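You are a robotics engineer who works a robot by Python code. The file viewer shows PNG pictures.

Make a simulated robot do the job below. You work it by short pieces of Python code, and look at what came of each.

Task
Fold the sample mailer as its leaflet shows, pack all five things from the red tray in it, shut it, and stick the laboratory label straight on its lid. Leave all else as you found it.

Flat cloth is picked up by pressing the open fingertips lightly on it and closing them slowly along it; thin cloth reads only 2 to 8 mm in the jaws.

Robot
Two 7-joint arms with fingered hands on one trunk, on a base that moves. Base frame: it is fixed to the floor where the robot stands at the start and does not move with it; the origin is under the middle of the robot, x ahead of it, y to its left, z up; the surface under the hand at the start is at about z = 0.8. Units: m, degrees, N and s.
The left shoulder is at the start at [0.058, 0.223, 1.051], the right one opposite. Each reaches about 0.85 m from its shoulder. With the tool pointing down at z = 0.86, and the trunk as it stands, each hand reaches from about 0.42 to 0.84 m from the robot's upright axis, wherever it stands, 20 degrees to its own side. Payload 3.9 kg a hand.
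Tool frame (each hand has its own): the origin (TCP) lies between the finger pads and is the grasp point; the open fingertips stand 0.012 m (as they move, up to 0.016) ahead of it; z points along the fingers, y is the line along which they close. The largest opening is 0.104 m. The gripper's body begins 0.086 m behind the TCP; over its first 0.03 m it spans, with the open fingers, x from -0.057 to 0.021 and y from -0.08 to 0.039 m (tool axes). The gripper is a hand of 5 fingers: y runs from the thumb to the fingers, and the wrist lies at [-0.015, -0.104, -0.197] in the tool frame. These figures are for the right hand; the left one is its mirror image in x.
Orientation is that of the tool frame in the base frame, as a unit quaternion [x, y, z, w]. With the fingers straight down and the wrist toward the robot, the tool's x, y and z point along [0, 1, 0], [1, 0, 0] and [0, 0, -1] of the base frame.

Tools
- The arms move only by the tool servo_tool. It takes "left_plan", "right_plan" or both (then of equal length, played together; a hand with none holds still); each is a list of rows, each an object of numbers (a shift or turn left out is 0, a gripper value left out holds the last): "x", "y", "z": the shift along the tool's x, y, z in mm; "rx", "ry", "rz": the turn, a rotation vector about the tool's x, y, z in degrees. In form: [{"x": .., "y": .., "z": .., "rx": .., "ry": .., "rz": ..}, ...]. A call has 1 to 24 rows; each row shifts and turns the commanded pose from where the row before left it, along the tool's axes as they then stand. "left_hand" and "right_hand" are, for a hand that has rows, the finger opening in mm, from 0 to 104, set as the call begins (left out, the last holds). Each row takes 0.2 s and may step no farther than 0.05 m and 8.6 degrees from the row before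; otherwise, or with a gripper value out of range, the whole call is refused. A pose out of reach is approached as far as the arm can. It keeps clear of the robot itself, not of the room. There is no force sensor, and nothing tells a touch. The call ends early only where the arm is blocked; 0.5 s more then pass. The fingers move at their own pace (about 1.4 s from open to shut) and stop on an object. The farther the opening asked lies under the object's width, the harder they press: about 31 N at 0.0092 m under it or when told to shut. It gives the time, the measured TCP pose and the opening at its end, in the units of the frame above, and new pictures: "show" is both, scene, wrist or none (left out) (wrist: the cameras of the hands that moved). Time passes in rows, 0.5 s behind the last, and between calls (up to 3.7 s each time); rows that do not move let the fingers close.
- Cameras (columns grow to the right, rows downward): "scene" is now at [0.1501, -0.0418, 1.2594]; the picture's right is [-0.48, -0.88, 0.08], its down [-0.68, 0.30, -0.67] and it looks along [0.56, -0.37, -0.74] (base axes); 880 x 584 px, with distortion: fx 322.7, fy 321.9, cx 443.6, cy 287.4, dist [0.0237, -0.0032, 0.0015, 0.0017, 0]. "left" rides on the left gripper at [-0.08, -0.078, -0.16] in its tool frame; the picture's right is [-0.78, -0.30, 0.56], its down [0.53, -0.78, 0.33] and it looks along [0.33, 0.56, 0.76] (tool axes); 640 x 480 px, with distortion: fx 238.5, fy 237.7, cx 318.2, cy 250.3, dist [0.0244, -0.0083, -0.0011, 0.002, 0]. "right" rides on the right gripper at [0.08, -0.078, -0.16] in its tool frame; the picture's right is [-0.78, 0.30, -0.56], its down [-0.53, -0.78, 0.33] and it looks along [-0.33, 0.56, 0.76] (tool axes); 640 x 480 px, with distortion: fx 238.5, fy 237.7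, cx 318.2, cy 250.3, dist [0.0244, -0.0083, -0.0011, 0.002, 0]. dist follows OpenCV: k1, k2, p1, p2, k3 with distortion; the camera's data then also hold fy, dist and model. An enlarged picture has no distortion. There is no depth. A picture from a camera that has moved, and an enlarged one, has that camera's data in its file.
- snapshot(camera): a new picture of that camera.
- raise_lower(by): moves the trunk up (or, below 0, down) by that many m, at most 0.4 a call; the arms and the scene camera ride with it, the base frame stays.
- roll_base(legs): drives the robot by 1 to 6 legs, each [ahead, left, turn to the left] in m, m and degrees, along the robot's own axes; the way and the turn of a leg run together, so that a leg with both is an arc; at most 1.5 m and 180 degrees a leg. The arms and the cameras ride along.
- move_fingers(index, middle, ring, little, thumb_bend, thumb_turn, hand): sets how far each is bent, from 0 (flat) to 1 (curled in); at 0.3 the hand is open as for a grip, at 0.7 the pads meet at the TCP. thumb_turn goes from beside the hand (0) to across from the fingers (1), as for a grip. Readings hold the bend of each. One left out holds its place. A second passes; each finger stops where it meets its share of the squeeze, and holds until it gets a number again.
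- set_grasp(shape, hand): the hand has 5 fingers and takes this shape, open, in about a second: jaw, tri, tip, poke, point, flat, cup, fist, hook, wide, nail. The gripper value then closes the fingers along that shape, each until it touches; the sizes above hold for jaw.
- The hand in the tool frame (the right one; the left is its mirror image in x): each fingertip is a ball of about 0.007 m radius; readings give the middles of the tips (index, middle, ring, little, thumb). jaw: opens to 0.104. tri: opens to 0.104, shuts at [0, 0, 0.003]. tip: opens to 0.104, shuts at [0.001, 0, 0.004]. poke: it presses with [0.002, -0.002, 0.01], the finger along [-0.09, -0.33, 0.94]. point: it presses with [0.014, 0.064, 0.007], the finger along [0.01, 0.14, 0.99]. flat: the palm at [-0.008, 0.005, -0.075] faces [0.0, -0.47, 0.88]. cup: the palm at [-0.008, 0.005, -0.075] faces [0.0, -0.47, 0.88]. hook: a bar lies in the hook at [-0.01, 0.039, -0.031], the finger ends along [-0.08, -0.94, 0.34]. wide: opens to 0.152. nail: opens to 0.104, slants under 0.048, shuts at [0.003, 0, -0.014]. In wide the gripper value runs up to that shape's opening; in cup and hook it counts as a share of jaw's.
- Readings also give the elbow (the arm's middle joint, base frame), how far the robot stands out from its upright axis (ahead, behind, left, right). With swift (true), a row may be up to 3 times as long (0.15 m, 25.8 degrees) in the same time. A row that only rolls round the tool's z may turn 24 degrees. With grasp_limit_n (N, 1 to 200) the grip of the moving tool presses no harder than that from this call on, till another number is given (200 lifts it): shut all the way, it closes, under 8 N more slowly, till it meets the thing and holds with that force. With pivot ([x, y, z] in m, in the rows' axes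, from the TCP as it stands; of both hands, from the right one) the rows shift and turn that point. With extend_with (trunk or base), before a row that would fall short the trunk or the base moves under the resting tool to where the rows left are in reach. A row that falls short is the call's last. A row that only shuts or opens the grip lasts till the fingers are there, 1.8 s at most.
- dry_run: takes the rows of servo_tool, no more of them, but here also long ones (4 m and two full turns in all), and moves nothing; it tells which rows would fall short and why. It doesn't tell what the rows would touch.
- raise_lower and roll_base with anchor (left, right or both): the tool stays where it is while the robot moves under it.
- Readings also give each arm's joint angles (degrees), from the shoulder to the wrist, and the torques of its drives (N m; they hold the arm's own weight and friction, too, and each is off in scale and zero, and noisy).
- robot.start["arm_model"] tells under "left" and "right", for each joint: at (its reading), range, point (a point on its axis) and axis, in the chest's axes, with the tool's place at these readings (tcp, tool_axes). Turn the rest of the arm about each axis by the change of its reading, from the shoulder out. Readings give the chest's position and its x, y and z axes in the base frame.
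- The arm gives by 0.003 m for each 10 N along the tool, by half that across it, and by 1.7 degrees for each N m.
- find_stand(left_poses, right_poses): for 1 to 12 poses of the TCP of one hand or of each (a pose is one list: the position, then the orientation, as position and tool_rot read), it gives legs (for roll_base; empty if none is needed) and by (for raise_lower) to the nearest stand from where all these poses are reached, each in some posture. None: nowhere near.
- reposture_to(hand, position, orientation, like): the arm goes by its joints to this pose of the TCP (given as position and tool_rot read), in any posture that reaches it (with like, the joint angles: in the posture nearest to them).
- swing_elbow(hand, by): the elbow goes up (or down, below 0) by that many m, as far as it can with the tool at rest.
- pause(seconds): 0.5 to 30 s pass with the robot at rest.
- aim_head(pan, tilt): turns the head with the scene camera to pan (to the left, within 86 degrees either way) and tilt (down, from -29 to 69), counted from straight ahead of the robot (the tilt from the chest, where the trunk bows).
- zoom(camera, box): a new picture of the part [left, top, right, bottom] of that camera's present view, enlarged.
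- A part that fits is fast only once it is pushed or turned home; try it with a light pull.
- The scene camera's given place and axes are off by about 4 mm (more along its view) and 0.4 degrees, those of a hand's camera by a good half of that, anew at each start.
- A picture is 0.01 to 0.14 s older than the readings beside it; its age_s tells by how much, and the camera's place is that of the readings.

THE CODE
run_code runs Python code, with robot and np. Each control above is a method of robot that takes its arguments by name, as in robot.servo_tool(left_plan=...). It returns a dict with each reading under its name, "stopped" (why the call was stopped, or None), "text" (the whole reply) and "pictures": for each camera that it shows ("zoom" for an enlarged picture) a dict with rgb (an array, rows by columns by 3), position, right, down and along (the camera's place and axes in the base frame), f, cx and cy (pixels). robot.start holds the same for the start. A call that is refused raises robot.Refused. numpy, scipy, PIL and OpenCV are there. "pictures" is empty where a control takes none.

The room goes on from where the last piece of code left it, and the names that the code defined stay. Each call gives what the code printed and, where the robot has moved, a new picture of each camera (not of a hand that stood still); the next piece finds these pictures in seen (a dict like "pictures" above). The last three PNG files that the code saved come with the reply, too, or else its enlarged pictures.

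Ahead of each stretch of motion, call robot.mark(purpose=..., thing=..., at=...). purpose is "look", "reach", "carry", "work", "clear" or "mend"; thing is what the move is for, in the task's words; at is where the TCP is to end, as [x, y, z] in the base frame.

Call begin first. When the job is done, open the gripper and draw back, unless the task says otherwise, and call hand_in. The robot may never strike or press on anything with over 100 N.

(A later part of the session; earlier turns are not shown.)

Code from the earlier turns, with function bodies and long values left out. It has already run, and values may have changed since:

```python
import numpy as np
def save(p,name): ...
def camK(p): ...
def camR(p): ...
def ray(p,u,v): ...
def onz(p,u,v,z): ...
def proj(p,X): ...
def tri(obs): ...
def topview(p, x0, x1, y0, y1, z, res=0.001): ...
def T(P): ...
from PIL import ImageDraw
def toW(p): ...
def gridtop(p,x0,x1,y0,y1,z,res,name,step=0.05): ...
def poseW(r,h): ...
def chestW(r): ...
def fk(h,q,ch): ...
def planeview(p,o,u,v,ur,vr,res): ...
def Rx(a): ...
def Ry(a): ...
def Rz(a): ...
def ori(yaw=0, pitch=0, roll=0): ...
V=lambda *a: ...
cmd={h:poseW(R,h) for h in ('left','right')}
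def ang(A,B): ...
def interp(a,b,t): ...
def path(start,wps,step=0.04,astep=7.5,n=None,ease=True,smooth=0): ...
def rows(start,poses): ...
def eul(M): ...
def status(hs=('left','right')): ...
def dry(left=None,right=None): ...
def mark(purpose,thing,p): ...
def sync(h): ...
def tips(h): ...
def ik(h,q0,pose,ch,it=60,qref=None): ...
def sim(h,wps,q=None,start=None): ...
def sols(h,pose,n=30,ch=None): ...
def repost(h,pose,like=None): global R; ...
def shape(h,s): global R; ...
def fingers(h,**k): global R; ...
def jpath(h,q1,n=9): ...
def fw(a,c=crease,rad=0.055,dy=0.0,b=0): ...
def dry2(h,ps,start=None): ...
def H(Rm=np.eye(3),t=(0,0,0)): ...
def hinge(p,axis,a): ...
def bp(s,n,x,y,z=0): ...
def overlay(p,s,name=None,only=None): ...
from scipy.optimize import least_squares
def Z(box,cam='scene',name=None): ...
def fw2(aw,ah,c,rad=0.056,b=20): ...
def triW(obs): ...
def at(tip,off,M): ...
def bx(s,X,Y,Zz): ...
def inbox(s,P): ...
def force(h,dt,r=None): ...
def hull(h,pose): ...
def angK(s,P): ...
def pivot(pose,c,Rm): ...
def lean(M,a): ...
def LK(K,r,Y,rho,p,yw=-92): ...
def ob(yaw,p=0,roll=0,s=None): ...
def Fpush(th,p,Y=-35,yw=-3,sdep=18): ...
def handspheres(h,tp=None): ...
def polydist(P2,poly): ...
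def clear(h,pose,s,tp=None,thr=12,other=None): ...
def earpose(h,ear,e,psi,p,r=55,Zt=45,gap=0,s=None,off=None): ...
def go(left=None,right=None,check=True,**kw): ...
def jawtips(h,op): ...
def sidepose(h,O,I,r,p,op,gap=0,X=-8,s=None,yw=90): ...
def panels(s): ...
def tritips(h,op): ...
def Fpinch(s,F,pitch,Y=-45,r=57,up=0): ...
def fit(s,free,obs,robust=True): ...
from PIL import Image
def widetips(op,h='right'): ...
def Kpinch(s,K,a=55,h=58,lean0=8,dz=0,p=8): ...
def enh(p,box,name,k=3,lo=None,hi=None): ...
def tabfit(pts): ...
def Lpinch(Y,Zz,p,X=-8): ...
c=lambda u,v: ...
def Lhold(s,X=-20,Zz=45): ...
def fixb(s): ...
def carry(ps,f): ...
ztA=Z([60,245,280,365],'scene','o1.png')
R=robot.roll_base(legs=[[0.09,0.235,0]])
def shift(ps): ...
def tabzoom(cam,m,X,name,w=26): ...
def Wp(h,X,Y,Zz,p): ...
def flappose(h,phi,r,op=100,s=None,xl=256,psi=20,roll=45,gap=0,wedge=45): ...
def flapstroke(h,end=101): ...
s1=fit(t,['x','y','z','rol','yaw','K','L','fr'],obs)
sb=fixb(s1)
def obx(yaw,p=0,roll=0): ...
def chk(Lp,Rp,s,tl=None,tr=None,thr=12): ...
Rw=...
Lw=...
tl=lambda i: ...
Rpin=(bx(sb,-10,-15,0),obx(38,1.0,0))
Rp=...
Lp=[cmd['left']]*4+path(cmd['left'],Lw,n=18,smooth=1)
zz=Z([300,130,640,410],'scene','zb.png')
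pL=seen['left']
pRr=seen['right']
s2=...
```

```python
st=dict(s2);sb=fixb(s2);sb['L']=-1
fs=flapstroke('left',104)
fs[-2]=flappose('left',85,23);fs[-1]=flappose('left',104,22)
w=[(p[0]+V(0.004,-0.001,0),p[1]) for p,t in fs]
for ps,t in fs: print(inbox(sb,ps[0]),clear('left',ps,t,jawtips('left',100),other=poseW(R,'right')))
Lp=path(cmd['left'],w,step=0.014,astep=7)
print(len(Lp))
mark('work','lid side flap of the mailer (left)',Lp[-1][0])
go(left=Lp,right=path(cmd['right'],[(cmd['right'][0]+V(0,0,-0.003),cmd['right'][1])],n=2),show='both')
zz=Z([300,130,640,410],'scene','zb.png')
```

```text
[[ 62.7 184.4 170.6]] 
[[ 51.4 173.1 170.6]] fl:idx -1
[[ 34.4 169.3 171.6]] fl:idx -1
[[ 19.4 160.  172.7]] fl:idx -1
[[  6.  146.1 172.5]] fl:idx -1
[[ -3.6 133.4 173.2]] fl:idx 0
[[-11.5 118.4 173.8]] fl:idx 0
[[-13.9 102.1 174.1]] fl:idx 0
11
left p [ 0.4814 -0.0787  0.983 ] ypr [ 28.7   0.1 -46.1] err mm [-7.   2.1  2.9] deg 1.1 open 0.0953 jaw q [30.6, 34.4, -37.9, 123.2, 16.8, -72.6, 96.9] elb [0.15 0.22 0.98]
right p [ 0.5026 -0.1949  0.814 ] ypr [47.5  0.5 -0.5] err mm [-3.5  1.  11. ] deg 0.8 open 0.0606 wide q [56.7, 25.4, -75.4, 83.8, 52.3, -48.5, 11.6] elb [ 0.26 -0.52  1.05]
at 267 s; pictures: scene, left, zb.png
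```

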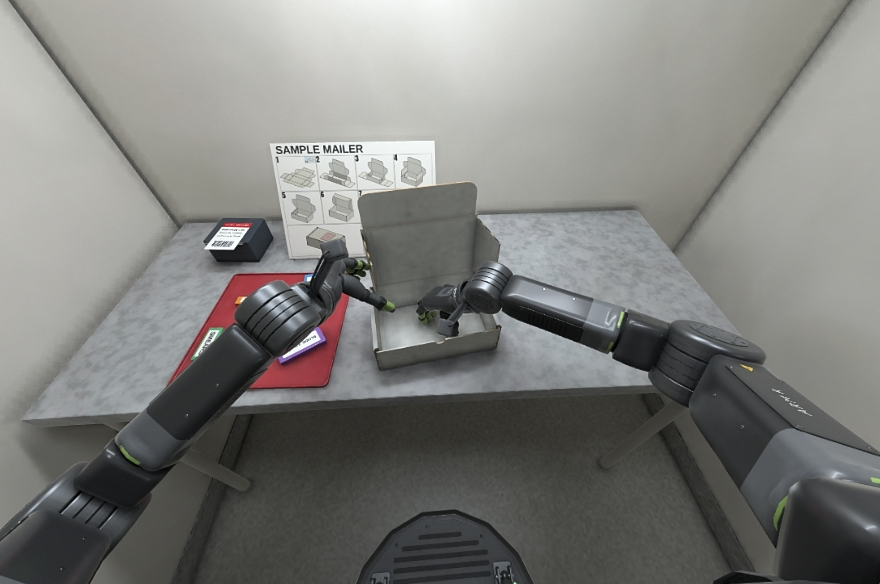

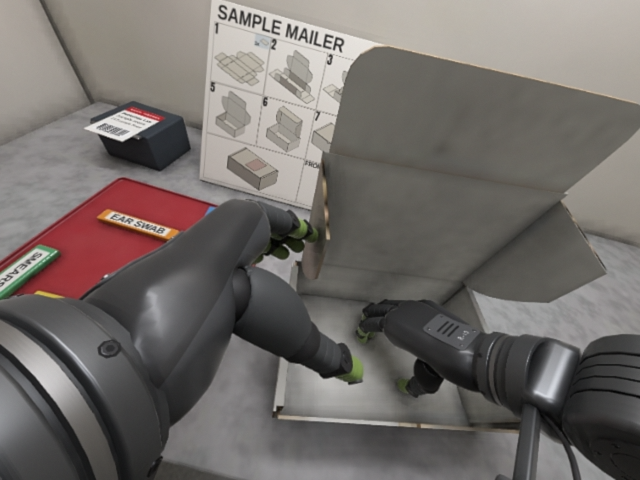

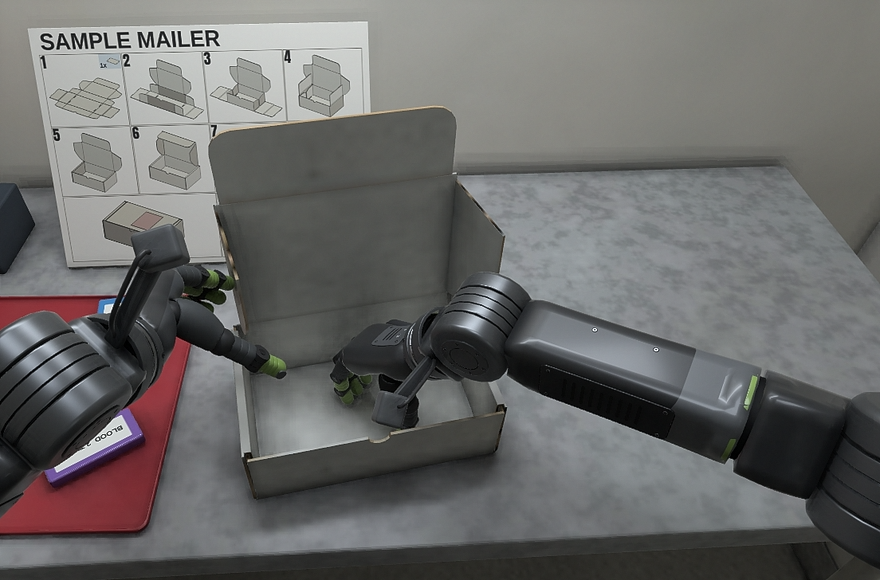

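```python
pL=seen['left'];pL2=pL
s3=fit(dict(s2,fl=100),['K','L','fr','fl','T'],[(zz,'L',322.5,117.5,217,208),(zz,'L',322.5,-117.5,457,175),(zz,'fr',292.7,-188.7,505,236),(zz,'fl',292.7,188.7,234,264),(zz,'T',399,-95,436,107),(zz,'T',399,95,229,131),(zz,'K',162.5,125,232,325)])
overlay(zz,s3,'ov.png',only=['F','K','L','T','fl','fr','Sl','Sr'])
overlay(pL,fixb(s3),'ovl.png',only=['F','K','L','T','fl','fr','Sl','Sr'])
print(robot.start['arm_model']['left']['range'])
sb=fixb(s3);sb['L']=1;sb['fl']=67
def tuckpose(T,s,xl=378,yl=70,roll=45,dT=0,yaw=0,L=None):
    t=dict(s,T=T)
    if L is not None: t['L']=L
    A=panels(t)['T'][0];c=(A@V(xl,yl,0,1))[:3]/1000
    th=t['K']-90+t['L']+T+dT
    return (c,Rz(s['yaw'])@Ry(-th)@ori(yaw,0,-roll)),t
for roll in (20,35,45):
    print('roll',roll)
    w=[tuckpose(T,sb,roll=roll)[0] for T in (0,25,50,75,100,110)]
    sim('left',w)
    for T in (0,50,100):
        ps,t=tuckpose(T,sb,roll=roll);print(T,clear('left',ps,t,jawtips('left',3),other=poseW(R,'right')))
```

```text
{'x': 0.5131, 'y': -0.1838, 'z': 0.8067, 'yaw': 8.4, 'pit': 0, 'F': 85.5, 'K': 86.7, 'L': 3.9, 'Ol': 89.1, 'Or': 90, 'rol': -0.5, 'eKl': 90, 'fl': 98.7, 'eFr': 90, 'eKr': 90, 'eFl': 90, 'Il': 180, 'dl': 0, 'Ir': 180, 'fr': 64.4, 'T': 1.0} res [[-4, -1], [0, 0], [0, 0], [0, 16], [4, -1], [-7, 0], [2, 0]]
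[[-66.0, 170.0], [-23.0, 147.0], [-147.0, 147.0], [2.0, 144.0], [-164.0, 164.0], [-115.0, 115.0], [-172.0, 172.0]]
roll 20
[ 0.597 -0.093  1.101] [  9.2  -2.4 -20. ] q [ 73  21 -47  83  47 -87  58] err 0 0 elb [0.3  0.15 1.13] wr [ 0.49 -0.03  1.29]
[ 0.574 -0.097  1.097] [  0.4  24.  -18.4] q [ 63  29 -52 107  23 -76  69] err 0 0 elb [0.26 0.19 1.09] wr [ 0.4  -0.04  1.22]
[ 0.554 -0.099  1.083] [ -6.7  49.5 -13.3] q [ 50  33 -58 117 -14 -64  79] err 0 0 elb [0.22 0.21 1.03] wr [ 0.34 -0.05  1.13]
[ 0.543 -0.101  1.062] [-10.8  73.7  -5.8] q [ 36  32 -60 110 -63 -52 101] err 0 0 elb [0.17 0.21 0.98] wr [ 0.33 -0.05  1.02]
[ 0.541 -0.102  1.038] [-11.4  97.2   2.6] q [  36   28  -67   87 -107  -64  133] err 0 0 elb [0.18 0.18 0.97] wr [ 0.37 -0.05  0.91]
[ 0.543 -0.102  1.029] [-10.7 106.7   6. ] q [  39   24  -71   75 -116  -75  140] err 0 0 elb [0.19 0.16 0.98] wr [ 0.39 -0.04  0.87]
0 T:mid 0
50 T:idx 0
100 F:wrist 0, T:idx 0, eFl:wrist 2, Ol:wrist 2, Sl:wrist 5, Il:wrist 8, OTHER cam-cam 23
roll 35
[ 0.597 -0.093  1.101] [ 10.   -2.8 -35. ] q [ 66  25 -41  87  52 -77  61] err 0 0 elb [0.28 0.18 1.1 ] wr [0.48 0.02 1.26]
[ 0.574 -0.097  1.097] [ -6.7  27.1 -31.9] q [ 54  32 -42 108  28 -61  67] err 0 0 elb [0.23 0.21 1.05] wr [0.4 0.  1.2]
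[ 0.554 -0.099  1.083] [-19.   53.3 -22.7] q [ 36  32 -41 115  -6 -42  73] err 0 0 elb [0.18 0.21 0.99] wr [ 0.35 -0.    1.11]
[ 0.543 -0.101  1.062] [-25.4  75.7  -9.8] q [ 14  13 -21 107 -51  -4  78] err 0 0 elb [0.09 0.11 0.9 ] wr [ 0.35 -0.    1.01]
[ 0.541 -0.102  1.038] [-26.4  96.3   4.4] q [ 12 -10   3  86 -44  47  42] err 0 0 elb [ 0.08 -0.01  0.9 ] wr [0.39 0.   0.91]
[ 0.543 -0.102  1.029] [-25.3 104.7  10. ] q [ 17  -8   4  73 -36  61  30] err 0 0 elb [0.11 0.   0.91] wr [0.41 0.01 0.88]
0 T:mid 0
50 T:idx 0
100 T:idx 0
roll 45
[ 0.597 -0.093  1.101] [ 10.7  -3.3 -45. ] q [ 61  28 -37  89  55 -69  63] err 0 0 elb [0.26 0.19 1.08] wr [0.48 0.04 1.23]
[ 0.574 -0.097  1.097] [-12.7  30.6 -40.7] q [ 48  33 -37 106  34 -51  65] err 0 0 elb [0.21 0.22 1.03] wr [0.41 0.03 1.18]
[ 0.554 -0.099  1.083] [-28.1  57.2 -28.4] q [ 31  31 -33 111   6 -28  63] err 0 0 elb [0.16 0.2  0.97] wr [0.37 0.02 1.09]
[ 0.543 -0.101  1.062] [-35.3  77.6 -12.1] q [ 17  19 -22 103 -15   6  54] err 0 0 elb [0.1  0.14 0.92] wr [0.37 0.02 1.  ]
[ 0.541 -0.102  1.038] [-36.3  95.5   5.4] q [ 17   8 -13  82 -21  45  37] err 0 0 elb [0.11 0.09 0.91] wr [0.41 0.03 0.92]
[ 0.543 -0.102  1.029] [-35.2 102.7  12.4] q [ 21   6 -12  70 -21  60  30] err 0 0 elb [0.13 0.08 0.91] wr [0.43 0.03 0.89]
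0 T:mid 0
50 T:idx 0
100 T:idx 0
at 267 s; pictures: ov.png, ovl.png
```

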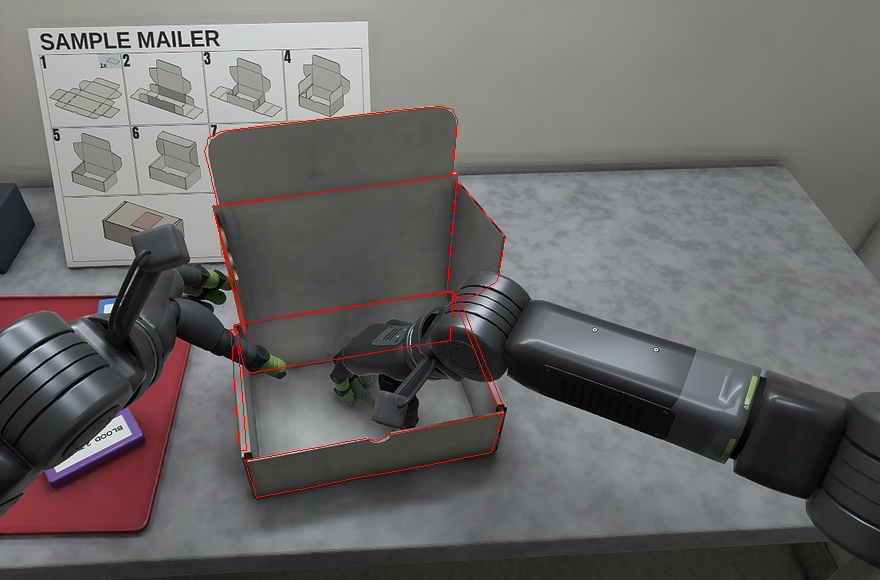

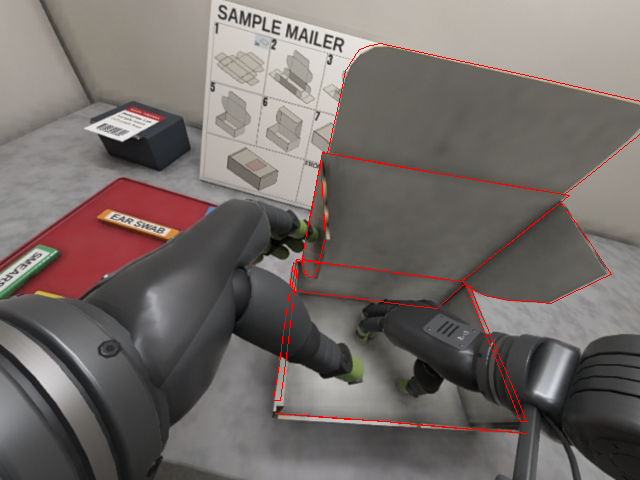

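```python
for roll,lag in ((20,15),(25,15),(25,25),(30,25)):
    print('roll',roll,'lag',lag)
    Ts=(0,25,50,75,90,104)
    w=[tuckpose(T,sb,roll=roll,dT=-lag*max(0,T-40)/64)[0] for T in Ts]
    sim('left',w)
    for T in (50,90,104):
        ps,t=tuckpose(T,sb,roll=roll,dT=-lag*max(0,T-40)/64);print(T,clear('left',ps,t,jawtips('left',3),thr=25,other=poseW(R,'right')),'|',clear('right',poseW(R,'right'),t,thr=40))
```

```text
roll 20 lag 15
[ 0.597 -0.093  1.101] [  9.2  -2.4 -20. ] q [ 73  21 -47  83  47 -87  58] err 0 0 elb [0.3  0.15 1.13] wr [ 0.49 -0.03  1.29]
[ 0.574 -0.097  1.097] [  0.4  24.  -18.4] q [ 63  29 -52 107  23 -76  69] err 0 0 elb [0.26 0.19 1.09] wr [ 0.4  -0.04  1.22]
[ 0.554 -0.099  1.083] [ -6.1  47.1 -13.9] q [ 51  33 -57 117 -10 -65  78] err 0 0 elb [0.22 0.21 1.04] wr [ 0.34 -0.05  1.14]
[ 0.543 -0.101  1.062] [-9.8 65.9 -8.5] q [ 39  33 -60 114 -47 -55  92] err 0 0 elb [0.18 0.21 0.99] wr [ 0.33 -0.05  1.05]
[ 0.54  -0.102  1.048] [-11.   76.8  -4.8] q [ 34  31 -60 106 -72 -52 107] err 0 0 elb [0.16 0.2  0.98] wr [ 0.33 -0.05  0.99]
[ 0.541 -0.102  1.035] [-11.6  86.9  -1.1] q [ 33  30 -63  96 -93 -56 123] err 0 0 elb [0.16 0.19 0.97] wr [ 0.35 -0.05  0.94]
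50 T:mid -0 | base:idx -5, F:th 32, K:lit 31, L:palm 38, table:idx -1
90 T:mid -2, OTHER cam-cam 19 | base:idx -5, F:th 32, K:lit 31, L:palm 38, table:idx -1
104 T:th -2, fl:lit 21, OTHER cam-cam 10 | base:idx -5, F:th 32, K:lit 31, L:palm 38, table:idx -1
roll 25 lag 15
[ 0.597 -0.093  1.101] [  9.5  -2.5 -25. ] q [ 71  23 -44  84  48 -84  59] err 0 0 elb [0.29 0.16 1.12] wr [ 0.49 -0.01  1.28]
[ 0.574 -0.097  1.097] [ -1.8  24.8 -22.9] q [ 60  31 -49 108  25 -72  69] err 0 0 elb [0.25 0.2  1.07] wr [ 0.4  -0.02  1.22]
[ 0.554 -0.099  1.083] [-10.   48.2 -17.3] q [ 46  33 -52 117  -9 -58  77] err 0 0 elb [0.21 0.21 1.02] wr [ 0.35 -0.03  1.13]
[ 0.543 -0.101  1.062] [-14.4  66.6 -10.5] q [ 32  31 -50 113 -48 -43  91] err 0 0 elb [0.16 0.2  0.97] wr [ 0.33 -0.03  1.04]
[ 0.54  -0.102  1.048] [-15.9  77.2  -5.9] q [ 25  28 -47 106 -79 -37 111] err 0 0 elb [0.13 0.19 0.95] wr [ 0.34 -0.03  0.99]
[ 0.541 -0.102  1.035] [-16.6  87.   -1.4] q [  27   28  -52   96 -104  -44  132] err 0 0 elb [0.14 0.18 0.95] wr [ 0.35 -0.03  0.94]
50 T:mid -0 | base:idx -5, F:th 32, K:lit 31, L:palm 38, table:idx -1
90 T:mid -2, OTHER cam-cam 33 | base:idx -5, F:th 32, K:lit 31, L:palm 38, table:idx -1
104 T:mid -2, fl:lit 20, OTHER cam-cam 26 | base:idx -5, F:th 32, K:lit 31, L:palm 38, table:idx -1
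roll 25 lag 25
[ 0.597 -0.093  1.101] [  9.5  -2.5 -25. ] q [ 71  23 -44  84  48 -84  59] err 0 0 elb [0.29 0.16 1.12] wr [ 0.49 -0.01  1.28]
[ 0.574 -0.097  1.097] [ -1.8  24.8 -22.9] q [ 60  31 -49 108  25 -72  69] err 0 0 elb [0.25 0.2  1.07] wr [ 0.4  -0.02  1.22]
[ 0.554 -0.099  1.083] [ -9.5  46.6 -17.8] q [ 47  34 -52 117  -7 -59  77] err 0 0 elb [0.21 0.21 1.03] wr [ 0.35 -0.03  1.14]
[ 0.543 -0.101  1.062] [-13.4  61.5 -12.6] q [ 35  32 -51 115 -37 -48  86] err 0 0 elb [0.17 0.21 0.98] wr [ 0.33 -0.03  1.06]
[ 0.54  -0.102  1.048] [-15.  70.  -9.] q [ 28  30 -49 111 -59 -40  98] err 0 0 elb [0.14 0.2  0.96] wr [ 0.33 -0.04  1.02]
[ 0.541 -0.102  1.035] [-16.   77.9  -5.6] q [ 24  28 -48 104 -85 -37 116] err 0 0 elb [0.13 0.18 0.94] wr [ 0.34 -0.03  0.97]
50 T:mid -0 | base:idx -5, F:th 32, K:lit 31, L:palm 38, table:idx -1
90 T:th -4 | base:idx -5, F:th 32, K:lit 31, L:palm 38, table:idx -1
104 T:th -6, fl:lit 18, OTHER cam-cam 28 | base:idx -5, F:th 32, K:lit 31, L:palm 38, table:idx -1
roll 30 lag 25
[ 0.597 -0.093  1.101] [  9.7  -2.7 -30. ] q [ 69  24 -42  86  50 -81  60] err 0 0 elb [0.29 0.17 1.11] wr [0.48 0.   1.27]
[ 0.574 -0.097  1.097] [ -4.2  25.8 -27.5] q [ 57  31 -45 108  26 -67  68] err 0 0 elb [0.24 0.21 1.06] wr [ 0.4  -0.01  1.21]
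[ 0.554 -0.099  1.083] [-13.4  47.9 -21.2] q [ 43  33 -47 116  -4 -52  75] err 0 0 elb [0.2  0.22 1.01] wr [ 0.35 -0.02  1.13]
[ 0.543 -0.101  1.062] [-17.9  62.5 -14.9] q [ 29  30 -43 115 -34 -37  83] err 0 0 elb [0.15 0.2  0.96] wr [ 0.33 -0.02  1.06]
[ 0.54  -0.102  1.048] [-19.8  70.9 -10.7] q [ 19  23 -35 110 -59 -24  93] err 0 0 elb [0.11 0.17 0.93] wr [ 0.34 -0.02  1.01]
[ 0.541 -0.102  1.035] [-20.9  78.4  -6.6] q [  15   19  -32  103 -103  -19  129] err 0 0 elb [0.09 0.14 0.91] wr [ 0.34 -0.02  0.97]
50 T:mid -0 | base:idx -5, F:th 32, K:lit 31, L:palm 38, table:idx -1
90 T:ring -4, fl:lit 24 | base:idx -5, F:th 32, K:lit 31, L:palm 38, table:idx -1
104 T:ring -5, fl:lit 16, OTHER cam-cam 43 | base:idx -5, F:th 32, K:lit 31, L:palm 38, table:idx -1
at 267 s; pictures: none, as the robot has not moved
```

```python
sb['L']=2;sb['K']=87.5;sb['T']=0
G,t=tuckpose(0,sb,yl=72,roll=25)
G=(G[0]+V(0.003,0,0),G[1])
Lw=[(bx(sb,-30,130,182),obx(18,0,-44)),(bx(sb,-35,150,225),obx(12,0,-40)),(bx(sb,10,155,290),obx(5,0,-32)),(bx(sb,70,142,318),obx(1,-2,-27)),(G[0]+Rz(sb['yaw'])@V(0,0.03,0.012),G[1]),G]
Lp=path(cmd['left'],Lw,step=0.03,smooth=1)
chk(Lp,None,sb,lambda i:jawtips('left',100 if i<2 else 64),thr=10)
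```

```text
0 L [-20 115 179] fl:mid -7 | R [-13 -14   8] base:idx -5, table:idx -1
1 L [-28 131 192] fl:idx -7 | R [-13 -14   8] base:idx -5, table:idx -1
2 L [-31 143 213] fl:idx 7 | R [-13 -14   8] base:idx -5, table:idx -1
3 L [-24 150 237]  | R [-13 -14   8] base:idx -5, table:idx -1
4 L [-10 153 260]  | R [-13 -14   8] base:idx -5, table:idx -1
5 L [  7 153 281]  | R [-13 -14   8] base:idx -5, table:idx -1
6 L [ 28 151 297]  | R [-13 -14   8] base:idx -5, table:idx -1
7 L [ 52 144 308]  | R [-13 -14   8] base:idx -5, table:idx -1
8 L [ 72 132 313]  | R [-13 -14   8] base:idx -5, table:idx -1
9 L [ 85 111 309]  | R [-13 -14   8] base:idx -5, table:idx -1
10 L [ 90  89 301]  | R [-13 -14   8] base:idx -5, table:idx -1
11 L [ 91  74 296]  | R [-13 -14   8] base:idx -5, table:idx -1
at 267 s; pictures: none, as the robot has not moved
```

```python
Lp=[(bx(sb,-14,118,176),cmd['left'][1])]+path((bx(sb,-14,118,176),cmd['left'][1]),[(bx(sb,-22,140,185),obx(18,0,-44))]+Lw[1:],step=0.03,smooth=1)
mark('reach','tuck flap of the mailer',G[0])
go(left=Lp,lh=70,show='both')
zz=Z([300,130,640,410],'scene','zb.png')
```

```text
left p [ 0.5857 -0.0895  1.1076] ypr [  8.2   0.3 -26. ] err mm [-6.4  2.7  6.1] deg 1.2 open 0.072 jaw q [69.9, 25.6, -44.8, 90.0, 48.3, -83.1, 61.7] elb [0.29 0.18 1.12]
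at 270 s; pictures: scene, right, left, zb.png
```

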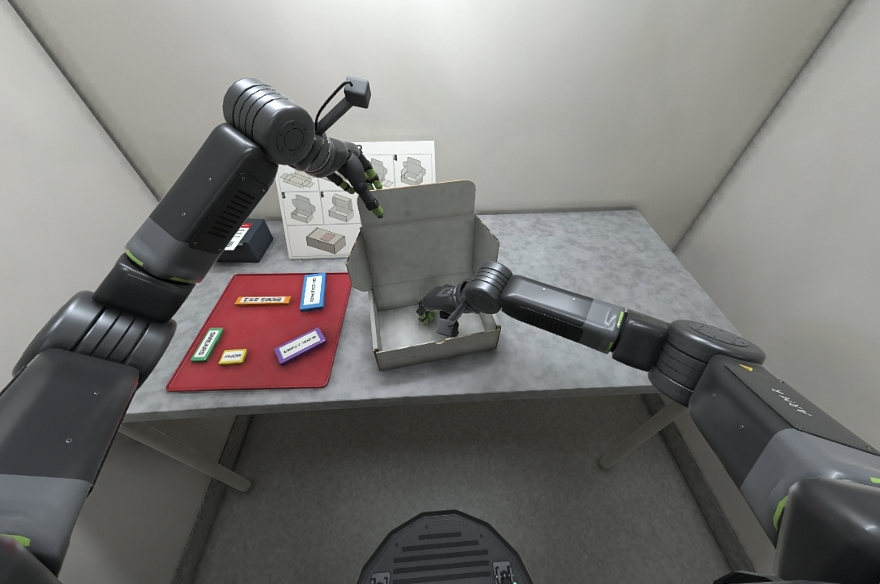

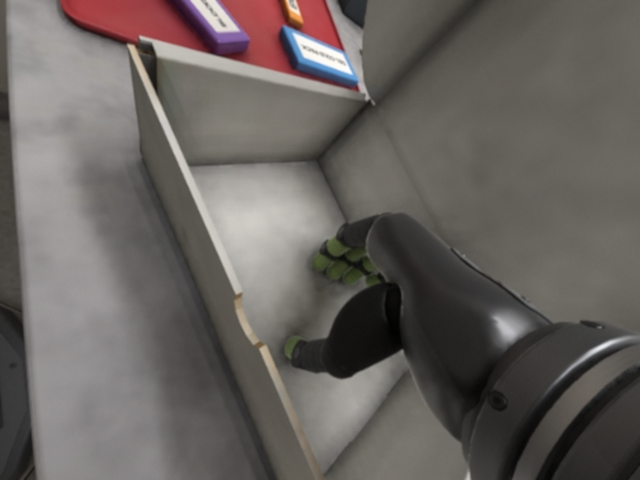

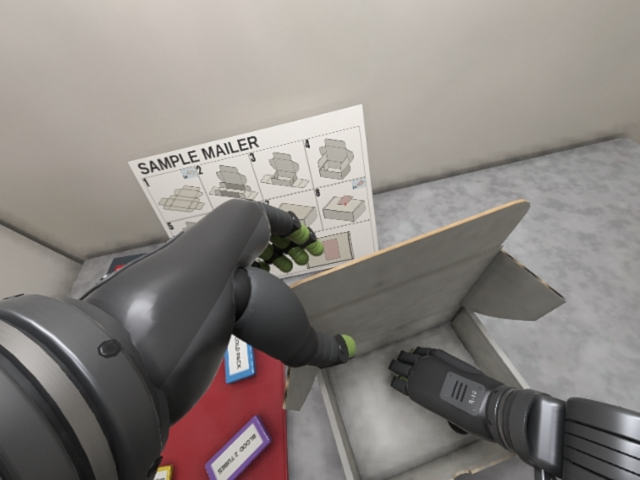

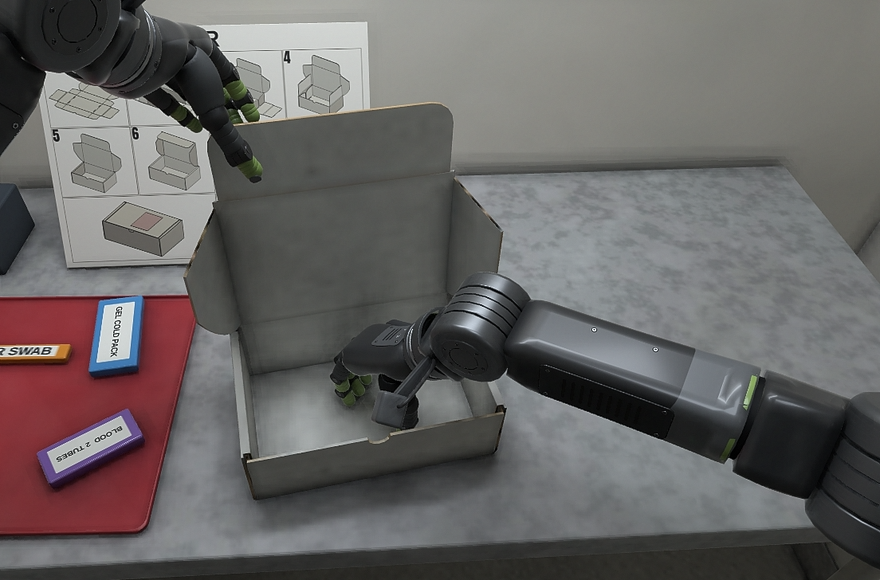

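```python
pL3=seen['left'];pS3=seen['scene'];zb3=zz
ztC=Z([180,262,345,375],'scene','ztC.png')
s4=fit(dict(s3,fl=67),['K','L','fr','fl','T'],[(zz,'L',322.5,117.5,214,203),(zz,'L',322.5,-117.5,455,175),(zz,'fr',292.7,-188.7,502,232),(zz,'fl',292.7,188.7,184,277),(zz,'T',399,-95,433,103),(zz,'K',162.5,125,232,325)])
overlay(pL3,fixb(s4),'ovl.png',only=['F','K','L','T','fl','fr','Sl','Sr'])
A=panels(fixb(s4))['T'][0]
for t in list(tips('left'))+[poseW(R,'left')[0]]: print(np.round(np.linalg.inv(A)@np.append(t*1000,1),1))
save(ztA,'ztA.png')
```

```text
{'x': 0.5131, 'y': -0.1838, 'z': 0.8067, 'yaw': 8.4, 'pit': 0, 'F': 85.5, 'K': 85.9, 'L': 3.0, 'Ol': 89.1, 'Or': 90, 'rol': -0.5, 'eKl': 90, 'fl': 63.4, 'eFr': 90, 'eKr': 90, 'eFl': 90, 'Il': 180, 'dl': 0, 'Ir': 180, 'fr': 65.3, 'T': 0.9} res [[-2, 1], [0, -3], [0, 0], [0, 0], [3, -1], [2, 0]]
[384.   68.3 -34.3   1. ]
[376.4  82.7 -35.5   1. ]
[372.9  98.8 -37.3   1. ]
[377.5 119.4 -37.9   1. ]
[381.1  73.4  50.5   1. ]
[384.3  75.1   6.6   1. ]
at 270 s; pictures: ztC.png, ovl.png, ztA.png
```

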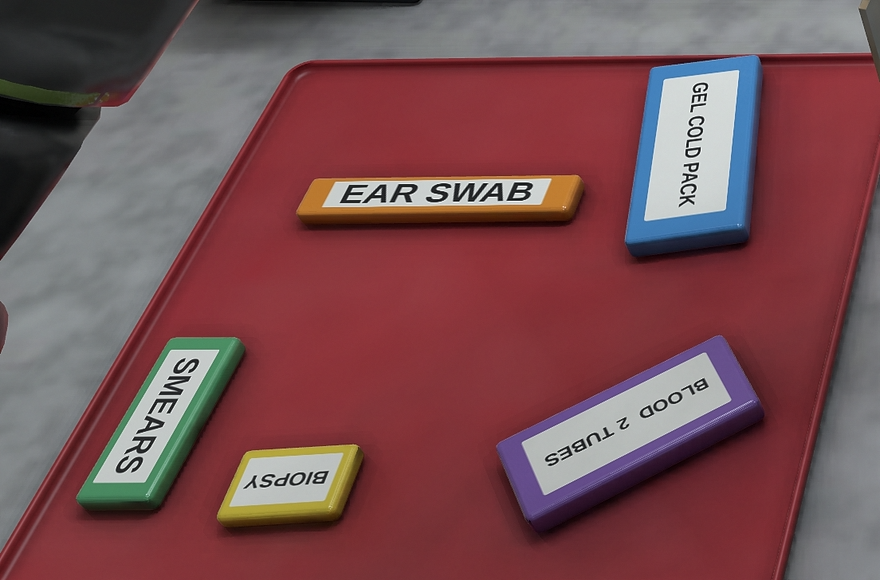

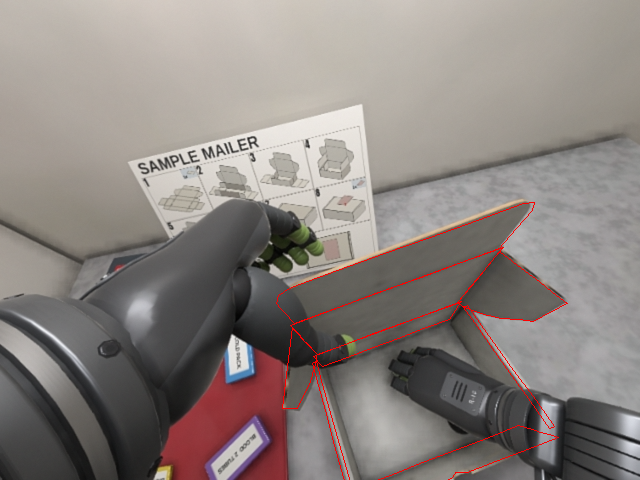

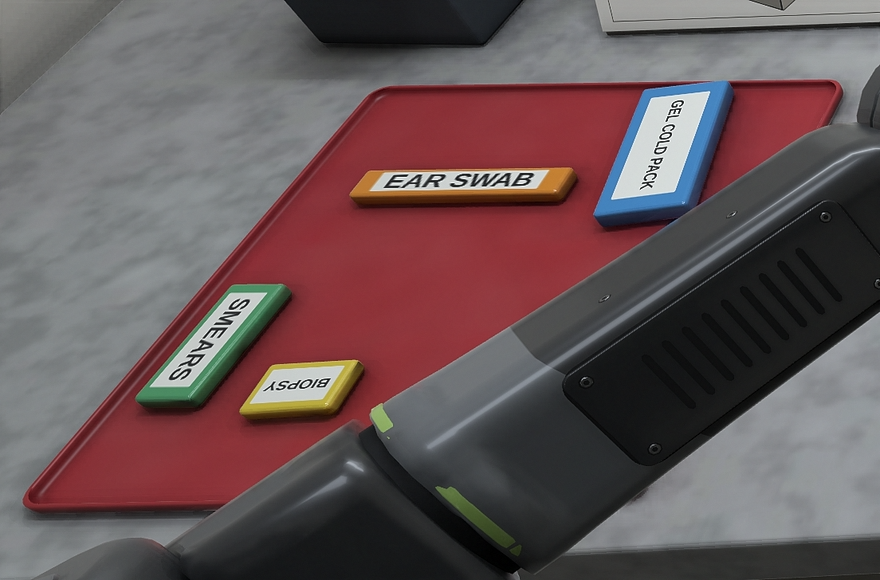

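```python
sb=fixb(s4);sb['T']=0
comp=V(0.005,-0.002,-0.005)
def tp_(T,lag=15,**k):
    ps,t=tuckpose(T,sb,xl=376,yl=73,roll=25,dT=-lag*max(0,T-40)/64,**k);return (ps[0]+comp,ps[1])
G=tp_(0)
mark('work','tuck flap of the mailer',tp_(100)[0])
go(left=[G]*6,lh=0,grasp_limit_n=15)
Lp=[tp_(T) for T in (3,9,16,23,30,37,44,52,60,68,76,84,91,97,100)]
go(left=Lp,show='both')
zz=Z([300,130,640,410],'scene','zb.png')
```

```text
left p [ 0.5935 -0.0907  1.098 ] ypr [  8.5  -0.5 -26. ] err mm [-4.9  1.8  3.7] deg 1.2 open 0.0282 jaw q [69.5, 25.0, -45.1, 88.0, 48.1, -81.9, 60.7] elb [0.29 0.17 1.11]
left p [ 0.535  -0.0979  1.0414] ypr [-16.7  86.8  -2.6] err mm [-10.2   3.1   8.9] deg 1.6 open 0.0 jaw q [25.3, 27.8, -50.5, 98.5, -102.9, -43.3, 131.0] elb [0.13 0.19 0.95]
at 275 s; pictures: scene, left, zb.png
```

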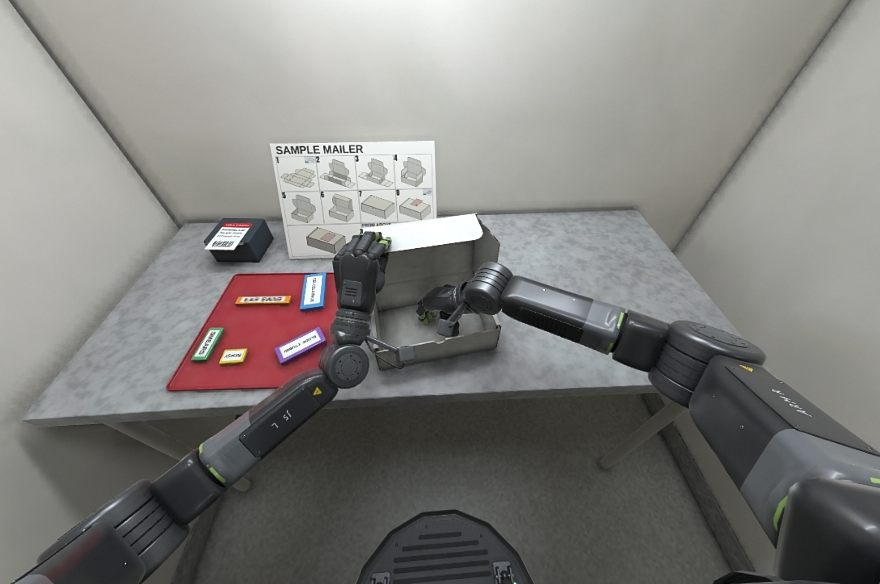

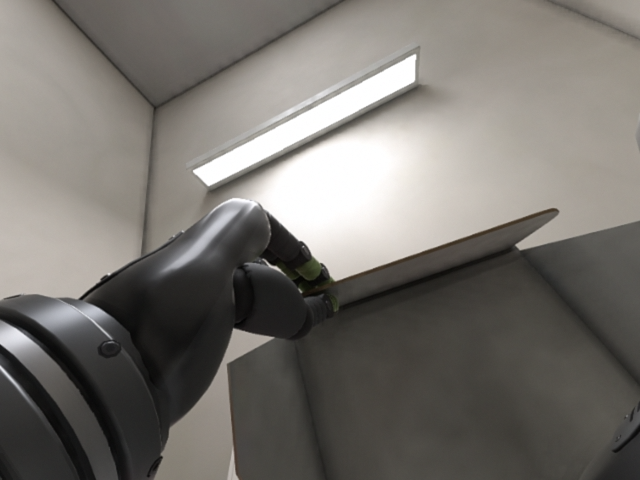

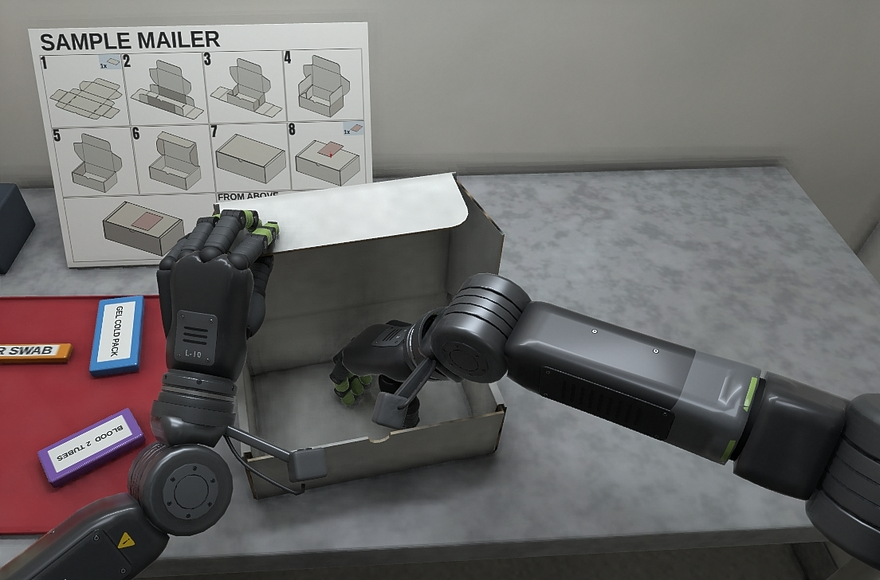

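```python
pL=seen['left']
s5=fit(dict(s4,T=90),['K','L','fr','T'],[(zz,'L',322.5,117.5,214,205),(zz,'L',322.5,-117.5,455,174),(zz,'fr',292.7,-188.7,503,234),(zz,'T',399,-95,450,227),(zz,'T',382,-112.5,467,212),(zz,'K',162.5,-125,452,294)])
overlay(zz,s5,'ov.png',only=['F','K','L','T','fl','fr','Sl','Sr'])
overlay(pL,fixb(s5),'ovl.png',only=['F','K','L','T','fl','fr','Sl','Sr'])
A=panels(fixb(s5))['T'][0]
for t in list(tips('left'))+[poseW(R,'left')[0]]: print(np.round(np.linalg.inv(A)@np.append(t*1000,1),1))
zlf=Z([395,190,440,228],'scene','zlf.png')
```

```text
{'x': 0.5131, 'y': -0.1838, 'z': 0.8067, 'yaw': 8.4, 'pit': 0, 'F': 85.5, 'K': 89.2, 'L': -1.0, 'Ol': 89.1, 'Or': 90, 'rol': -0.5, 'eKl': 90, 'fl': 63.4, 'eFr': 90, 'eKr': 90, 'eFl': 90, 'Il': 180, 'dl': 0, 'Ir': 180, 'fr': 66.0, 'T': 94.2} res [[-2, 0], [1, -1], [0, -1], [5, 0], [1, 0], [2, -1]]
[376.6  68.2  -1.3   1. ]
[370.   84.   -0.7   1. ]
[363.8 100.6  -1.2   1. ]
[370.6 117.9   0.7   1. ]
[375.4  73.3  12.1   1. ]
[377.8  74.8   2.2   1. ]
at 275 s; pictures: ov.png, ovl.png, zlf.png
```

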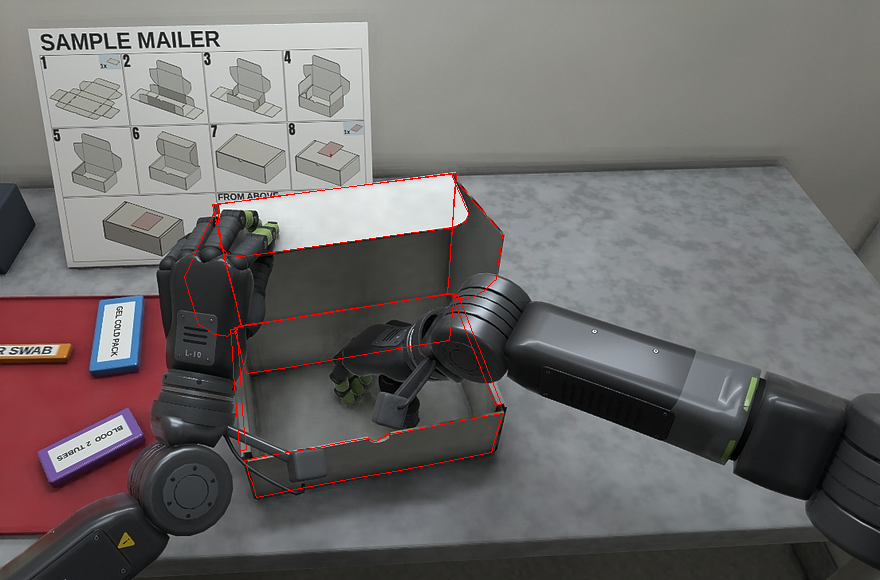

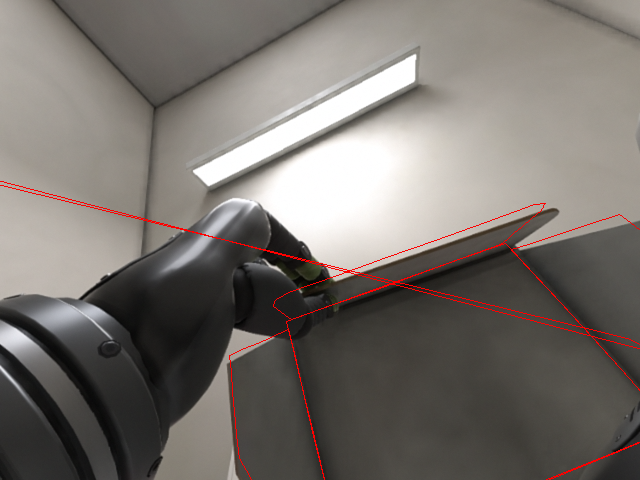

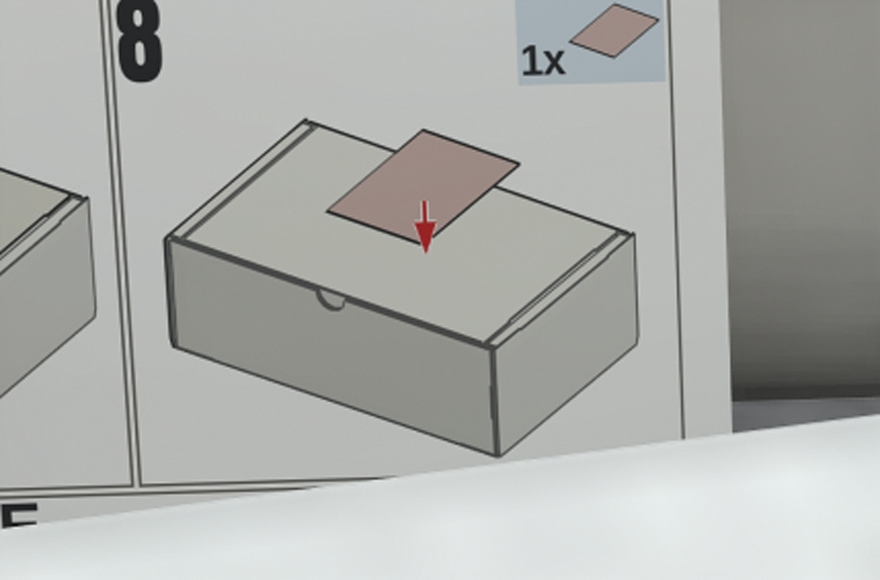

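```python
labC={'or':[(338,179),(551,178),(544,204),(321,207)],'bl':[(663,80),(739,70),(725,210),(644,220)],'gr':[(171,351),(220,349),(144,483),(92,483)],'ye':[(251,458),(343,453),(324,502),(230,506)],'pu':[(521,443),(708,352),(731,401),(543,495)]}
labA={'or':[(385,172),(548,170),(537,188),(370,191)],'bl':[(651,98),(710,91),(675,192),(611,200)],'gr':[(227,293),(267,292),(192,388),(150,388)],'ye':[(275,370),(346,366),(322,400),(250,403)]}
for k in labA:
    print(k,[np.round(triW([(ztC,*a),(ztA,*b)])[0] if isinstance(triW([(ztC,*a),(ztA,*b)]),tuple) else triW([(ztC,*a),(ztA,*b)]),4).tolist() for a,b in zip(labC[k],labA[k])])
zs={}
zs['or']=Z([228,285,300,320],'scene','z1.png');zs['pu']=Z([268,320,335,370],'scene','z2.png');zs['gy']=Z([185,320,255,372],'scene','z3.png');zs['bl']=Z([283,268,343,315],'scene','z4.png')
im=Image.new('RGB',(1760,1168))
for i,k in enumerate(zs): im.paste(Image.fromarray(zs[k]['rgb']),((i%2)*880,(i//2)*584))
im.save('z1.png');print([zs[k]['rgb'].shape for k in zs])
import os
for f in ('z2.png','z3.png','z4.png'): os.remove(f)
```

```text
or [[0.6278, 0.2785, 0.8205], [0.6226, 0.1759, 0.8205], [0.6041, 0.1734, 0.8228], [0.614, 0.283, 0.8169]]
bl [[0.6871, 0.1366, 0.8214], [0.6905, 0.0986, 0.8226], [0.5971, 0.0878, 0.8206], [0.5924, 0.1246, 0.821]]
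gr [[0.5254, 0.3118, 0.8253], [0.5285, 0.2941, 0.821], [0.466, 0.3041, 0.8133], [0.4646, 0.3226, 0.8171]]
ye [[0.4736, 0.2619, 0.8162], [0.4742, 0.2244, 0.8157], [0.449, 0.2221, 0.8182], [0.4491, 0.2597, 0.8188]]
[(580, 880, 3), (580, 880, 3), (580, 880, 3), (580, 880, 3)]
at 275 s; pictures: z1.png
```

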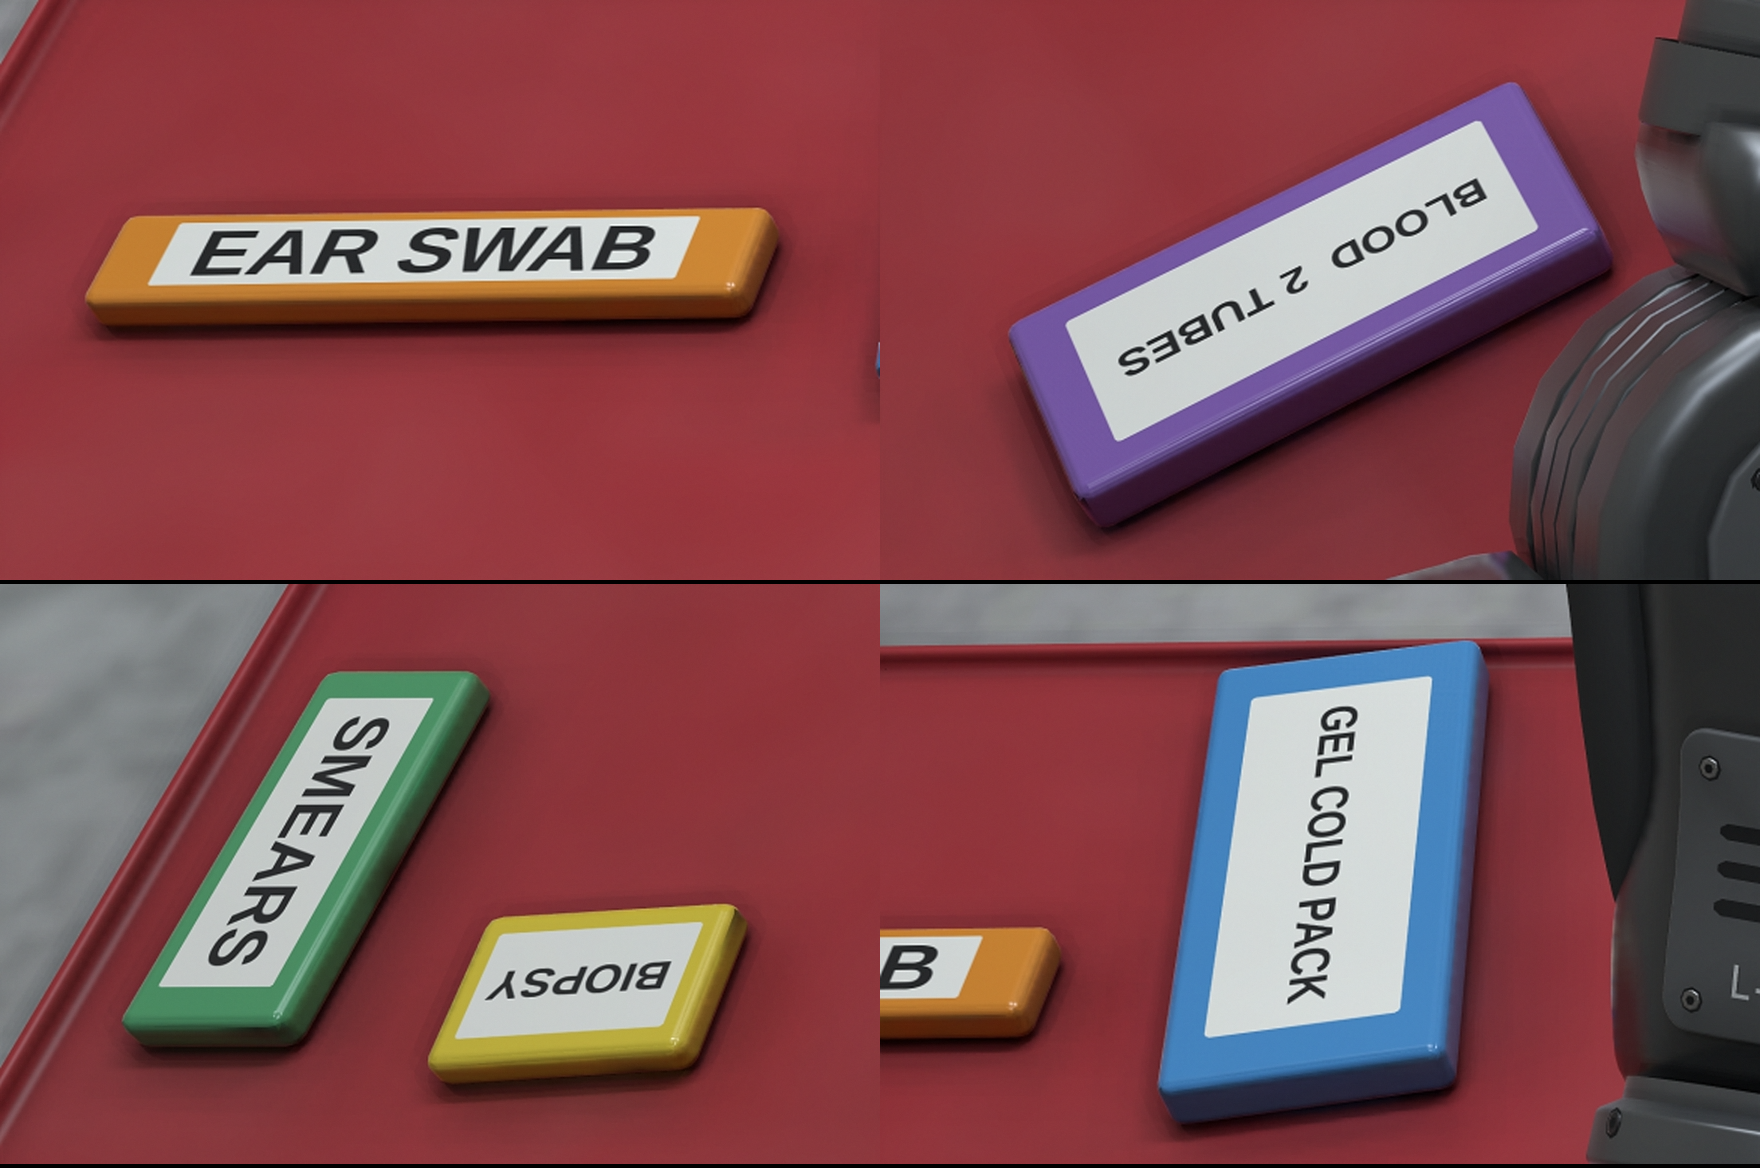

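```python
import cv2
from scipy import ndimage as ndi
HUE={'or':(9,22),'ye':(22,35),'gr':(55,85),'bl':(95,115),'pu':(122,150)}
def silh(p,k,seed=None,smin=60):
    hsv=cv2.cvtColor(np.ascontiguousarray(p['rgb']).astype('uint8'),cv2.COLOR_RGB2HSV)
    m=(hsv[...,0]>=HUE[k][0])&(hsv[...,0]<=HUE[k][1])&(hsv[...,1]>smin)&(hsv[...,2]>35)
    m=ndi.binary_opening(m,iterations=1)
    lab,n=ndi.label(m);sz=ndi.sum(m,lab,range(1,n+1));m=lab==(np.argmax(sz)+1)
    v,u=np.nonzero(m);return np.c_[u,v].astype(float)
TH=np.radians(np.arange(0,360,7.5));DIR=np.c_[np.cos(TH),np.sin(TH)]
def corners(o,r=0):
    return np.array([V(o['x'],o['y'],o['z0'])+Rz(o['yaw'])@V(a*(o['l']/2-r),b*(o['w']/2-r),(o['h']-r) if c else r) for a in (-1,1) for b in (-1,1) for c in (0,1)])
def supp(p,o,r=0.003):
    q=toW(p);C=corners(o,r);U=proj(q,C);rr=r*p['f']/((C-q['position'])@q['along'])
    return (U@DIR.T+rr[:,None]).max(0)
def fititem(k,o,pics,free=('x','y','yaw','l','w','h'),labs=()):
    S=[(p,(silh(p,k)@DIR.T).max(0)+0.5) for p in pics]
    def f(v):
        t=dict(o);t.update(zip(free,v))
        res=[(supp(p,t)-s)*2000/p['f'] for p,s in S]
        for p,pts in labs:
            P=np.array([onz(toW(p),u,w,t['z0']+t['h']) for u,w in pts]).mean(0)
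            res.append((P[:2]-V(t['x'],t['y']))*1000*10)
        return np.concatenate(res)
    r=least_squares(f,[o[k_] for k_ in free],x_scale=[1 if k_=='yaw' else 0.001 for k_ in free],loss='soft_l1',f_scale=2)
    t=dict(o);t.update({k_:round(float(v),4 if k_!='yaw' else 1) for k_,v in zip(free,r.x)});print(k,t,'rms',round(float(np.sqrt((r.fun**2).mean())),1));return t
it={'or':dict(x=.617,y=.228,yaw=88,l=.13,w=.025,h=.013),'bl':dict(x=.642,y=.112,yaw=7,l=.12,w=.055,h=.018),'gr':dict(x=.496,y=.308,yaw=-8,l=.08,w=.03,h=.012),'ye':dict(x=.461,y=.242,yaw=90,l=.05,w=.035,h=.012),'pu':dict(x=.472,y=.1,yaw=-55,l=.11,w=.045,h=.02)}
for k in it:
    it[k]['z0']=0.8065
    it[k]=fititem(k,it[k],[zs[{'gr':'gy','ye':'gy'}.get(k,k)],ztC]+([ztA] if k in('or','gr','ye') else []),labs=[(ztC,labC[k])])
def ovitems(p,name,d=V(0,0,0),ks=None,k=1):
    im=Image.fromarray(p['rgb']).convert('RGB').resize((p['rgb'].shape[1]*k,p['rgb'].shape[0]*k),Image.BICUBIC);dr=ImageDraw.Draw(im);q=toW(p)
    for kk in ks or it:
        C=corners(it[kk])+d
        if ((C-q['position'])@q['along']).min()<0.03: continue
        U=(proj(q,C)+0.5)*k
        for a,b in ((1,3),(3,7),(7,5),(5,1),(0,2),(2,6),(6,4),(4,0),(0,1),(2,3),(4,5),(6,7)): dr.line([tuple(U[a]),tuple(U[b])],fill=(0,255,255))
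    im.save(name);return im
ovitems(pL2,'o1.png',k=2);ovitems(pRr,'o2.png',k=2);ovitems(pL3,'o3.png',k=2)
```

```text
or {'x': 0.6207, 'y': 0.231, 'yaw': 87.8, 'l': 0.1308, 'w': 0.0231, 'h': 0.0102, 'z0': 0.8065} rms 1.5
bl {'x': 0.6496, 'y': 0.1156, 'yaw': 7.3, 'l': 0.1209, 'w': 0.056, 'h': 0.0069, 'z0': 0.8065} rms 1.3
gr {'x': 0.5, 'y': 0.3125, 'yaw': -2.6, 'l': 0.0831, 'w': 0.0339, 'h': 0.0079, 'z0': 0.8065} rms 2.0
ye {'x': 0.4651, 'y': 0.2466, 'yaw': 91.6, 'l': 0.0487, 'w': 0.0327, 'h': 0.006, 'z0': 0.8065} rms 2.6
pu {'x': 0.4856, 'y': 0.1098, 'yaw': -58.2, 'l': 0.1016, 'w': 0.0453, 'h': 0.0051, 'z0': 0.8065} rms 0.5
at 275 s; pictures: o1.png, o2.png, o3.png
```

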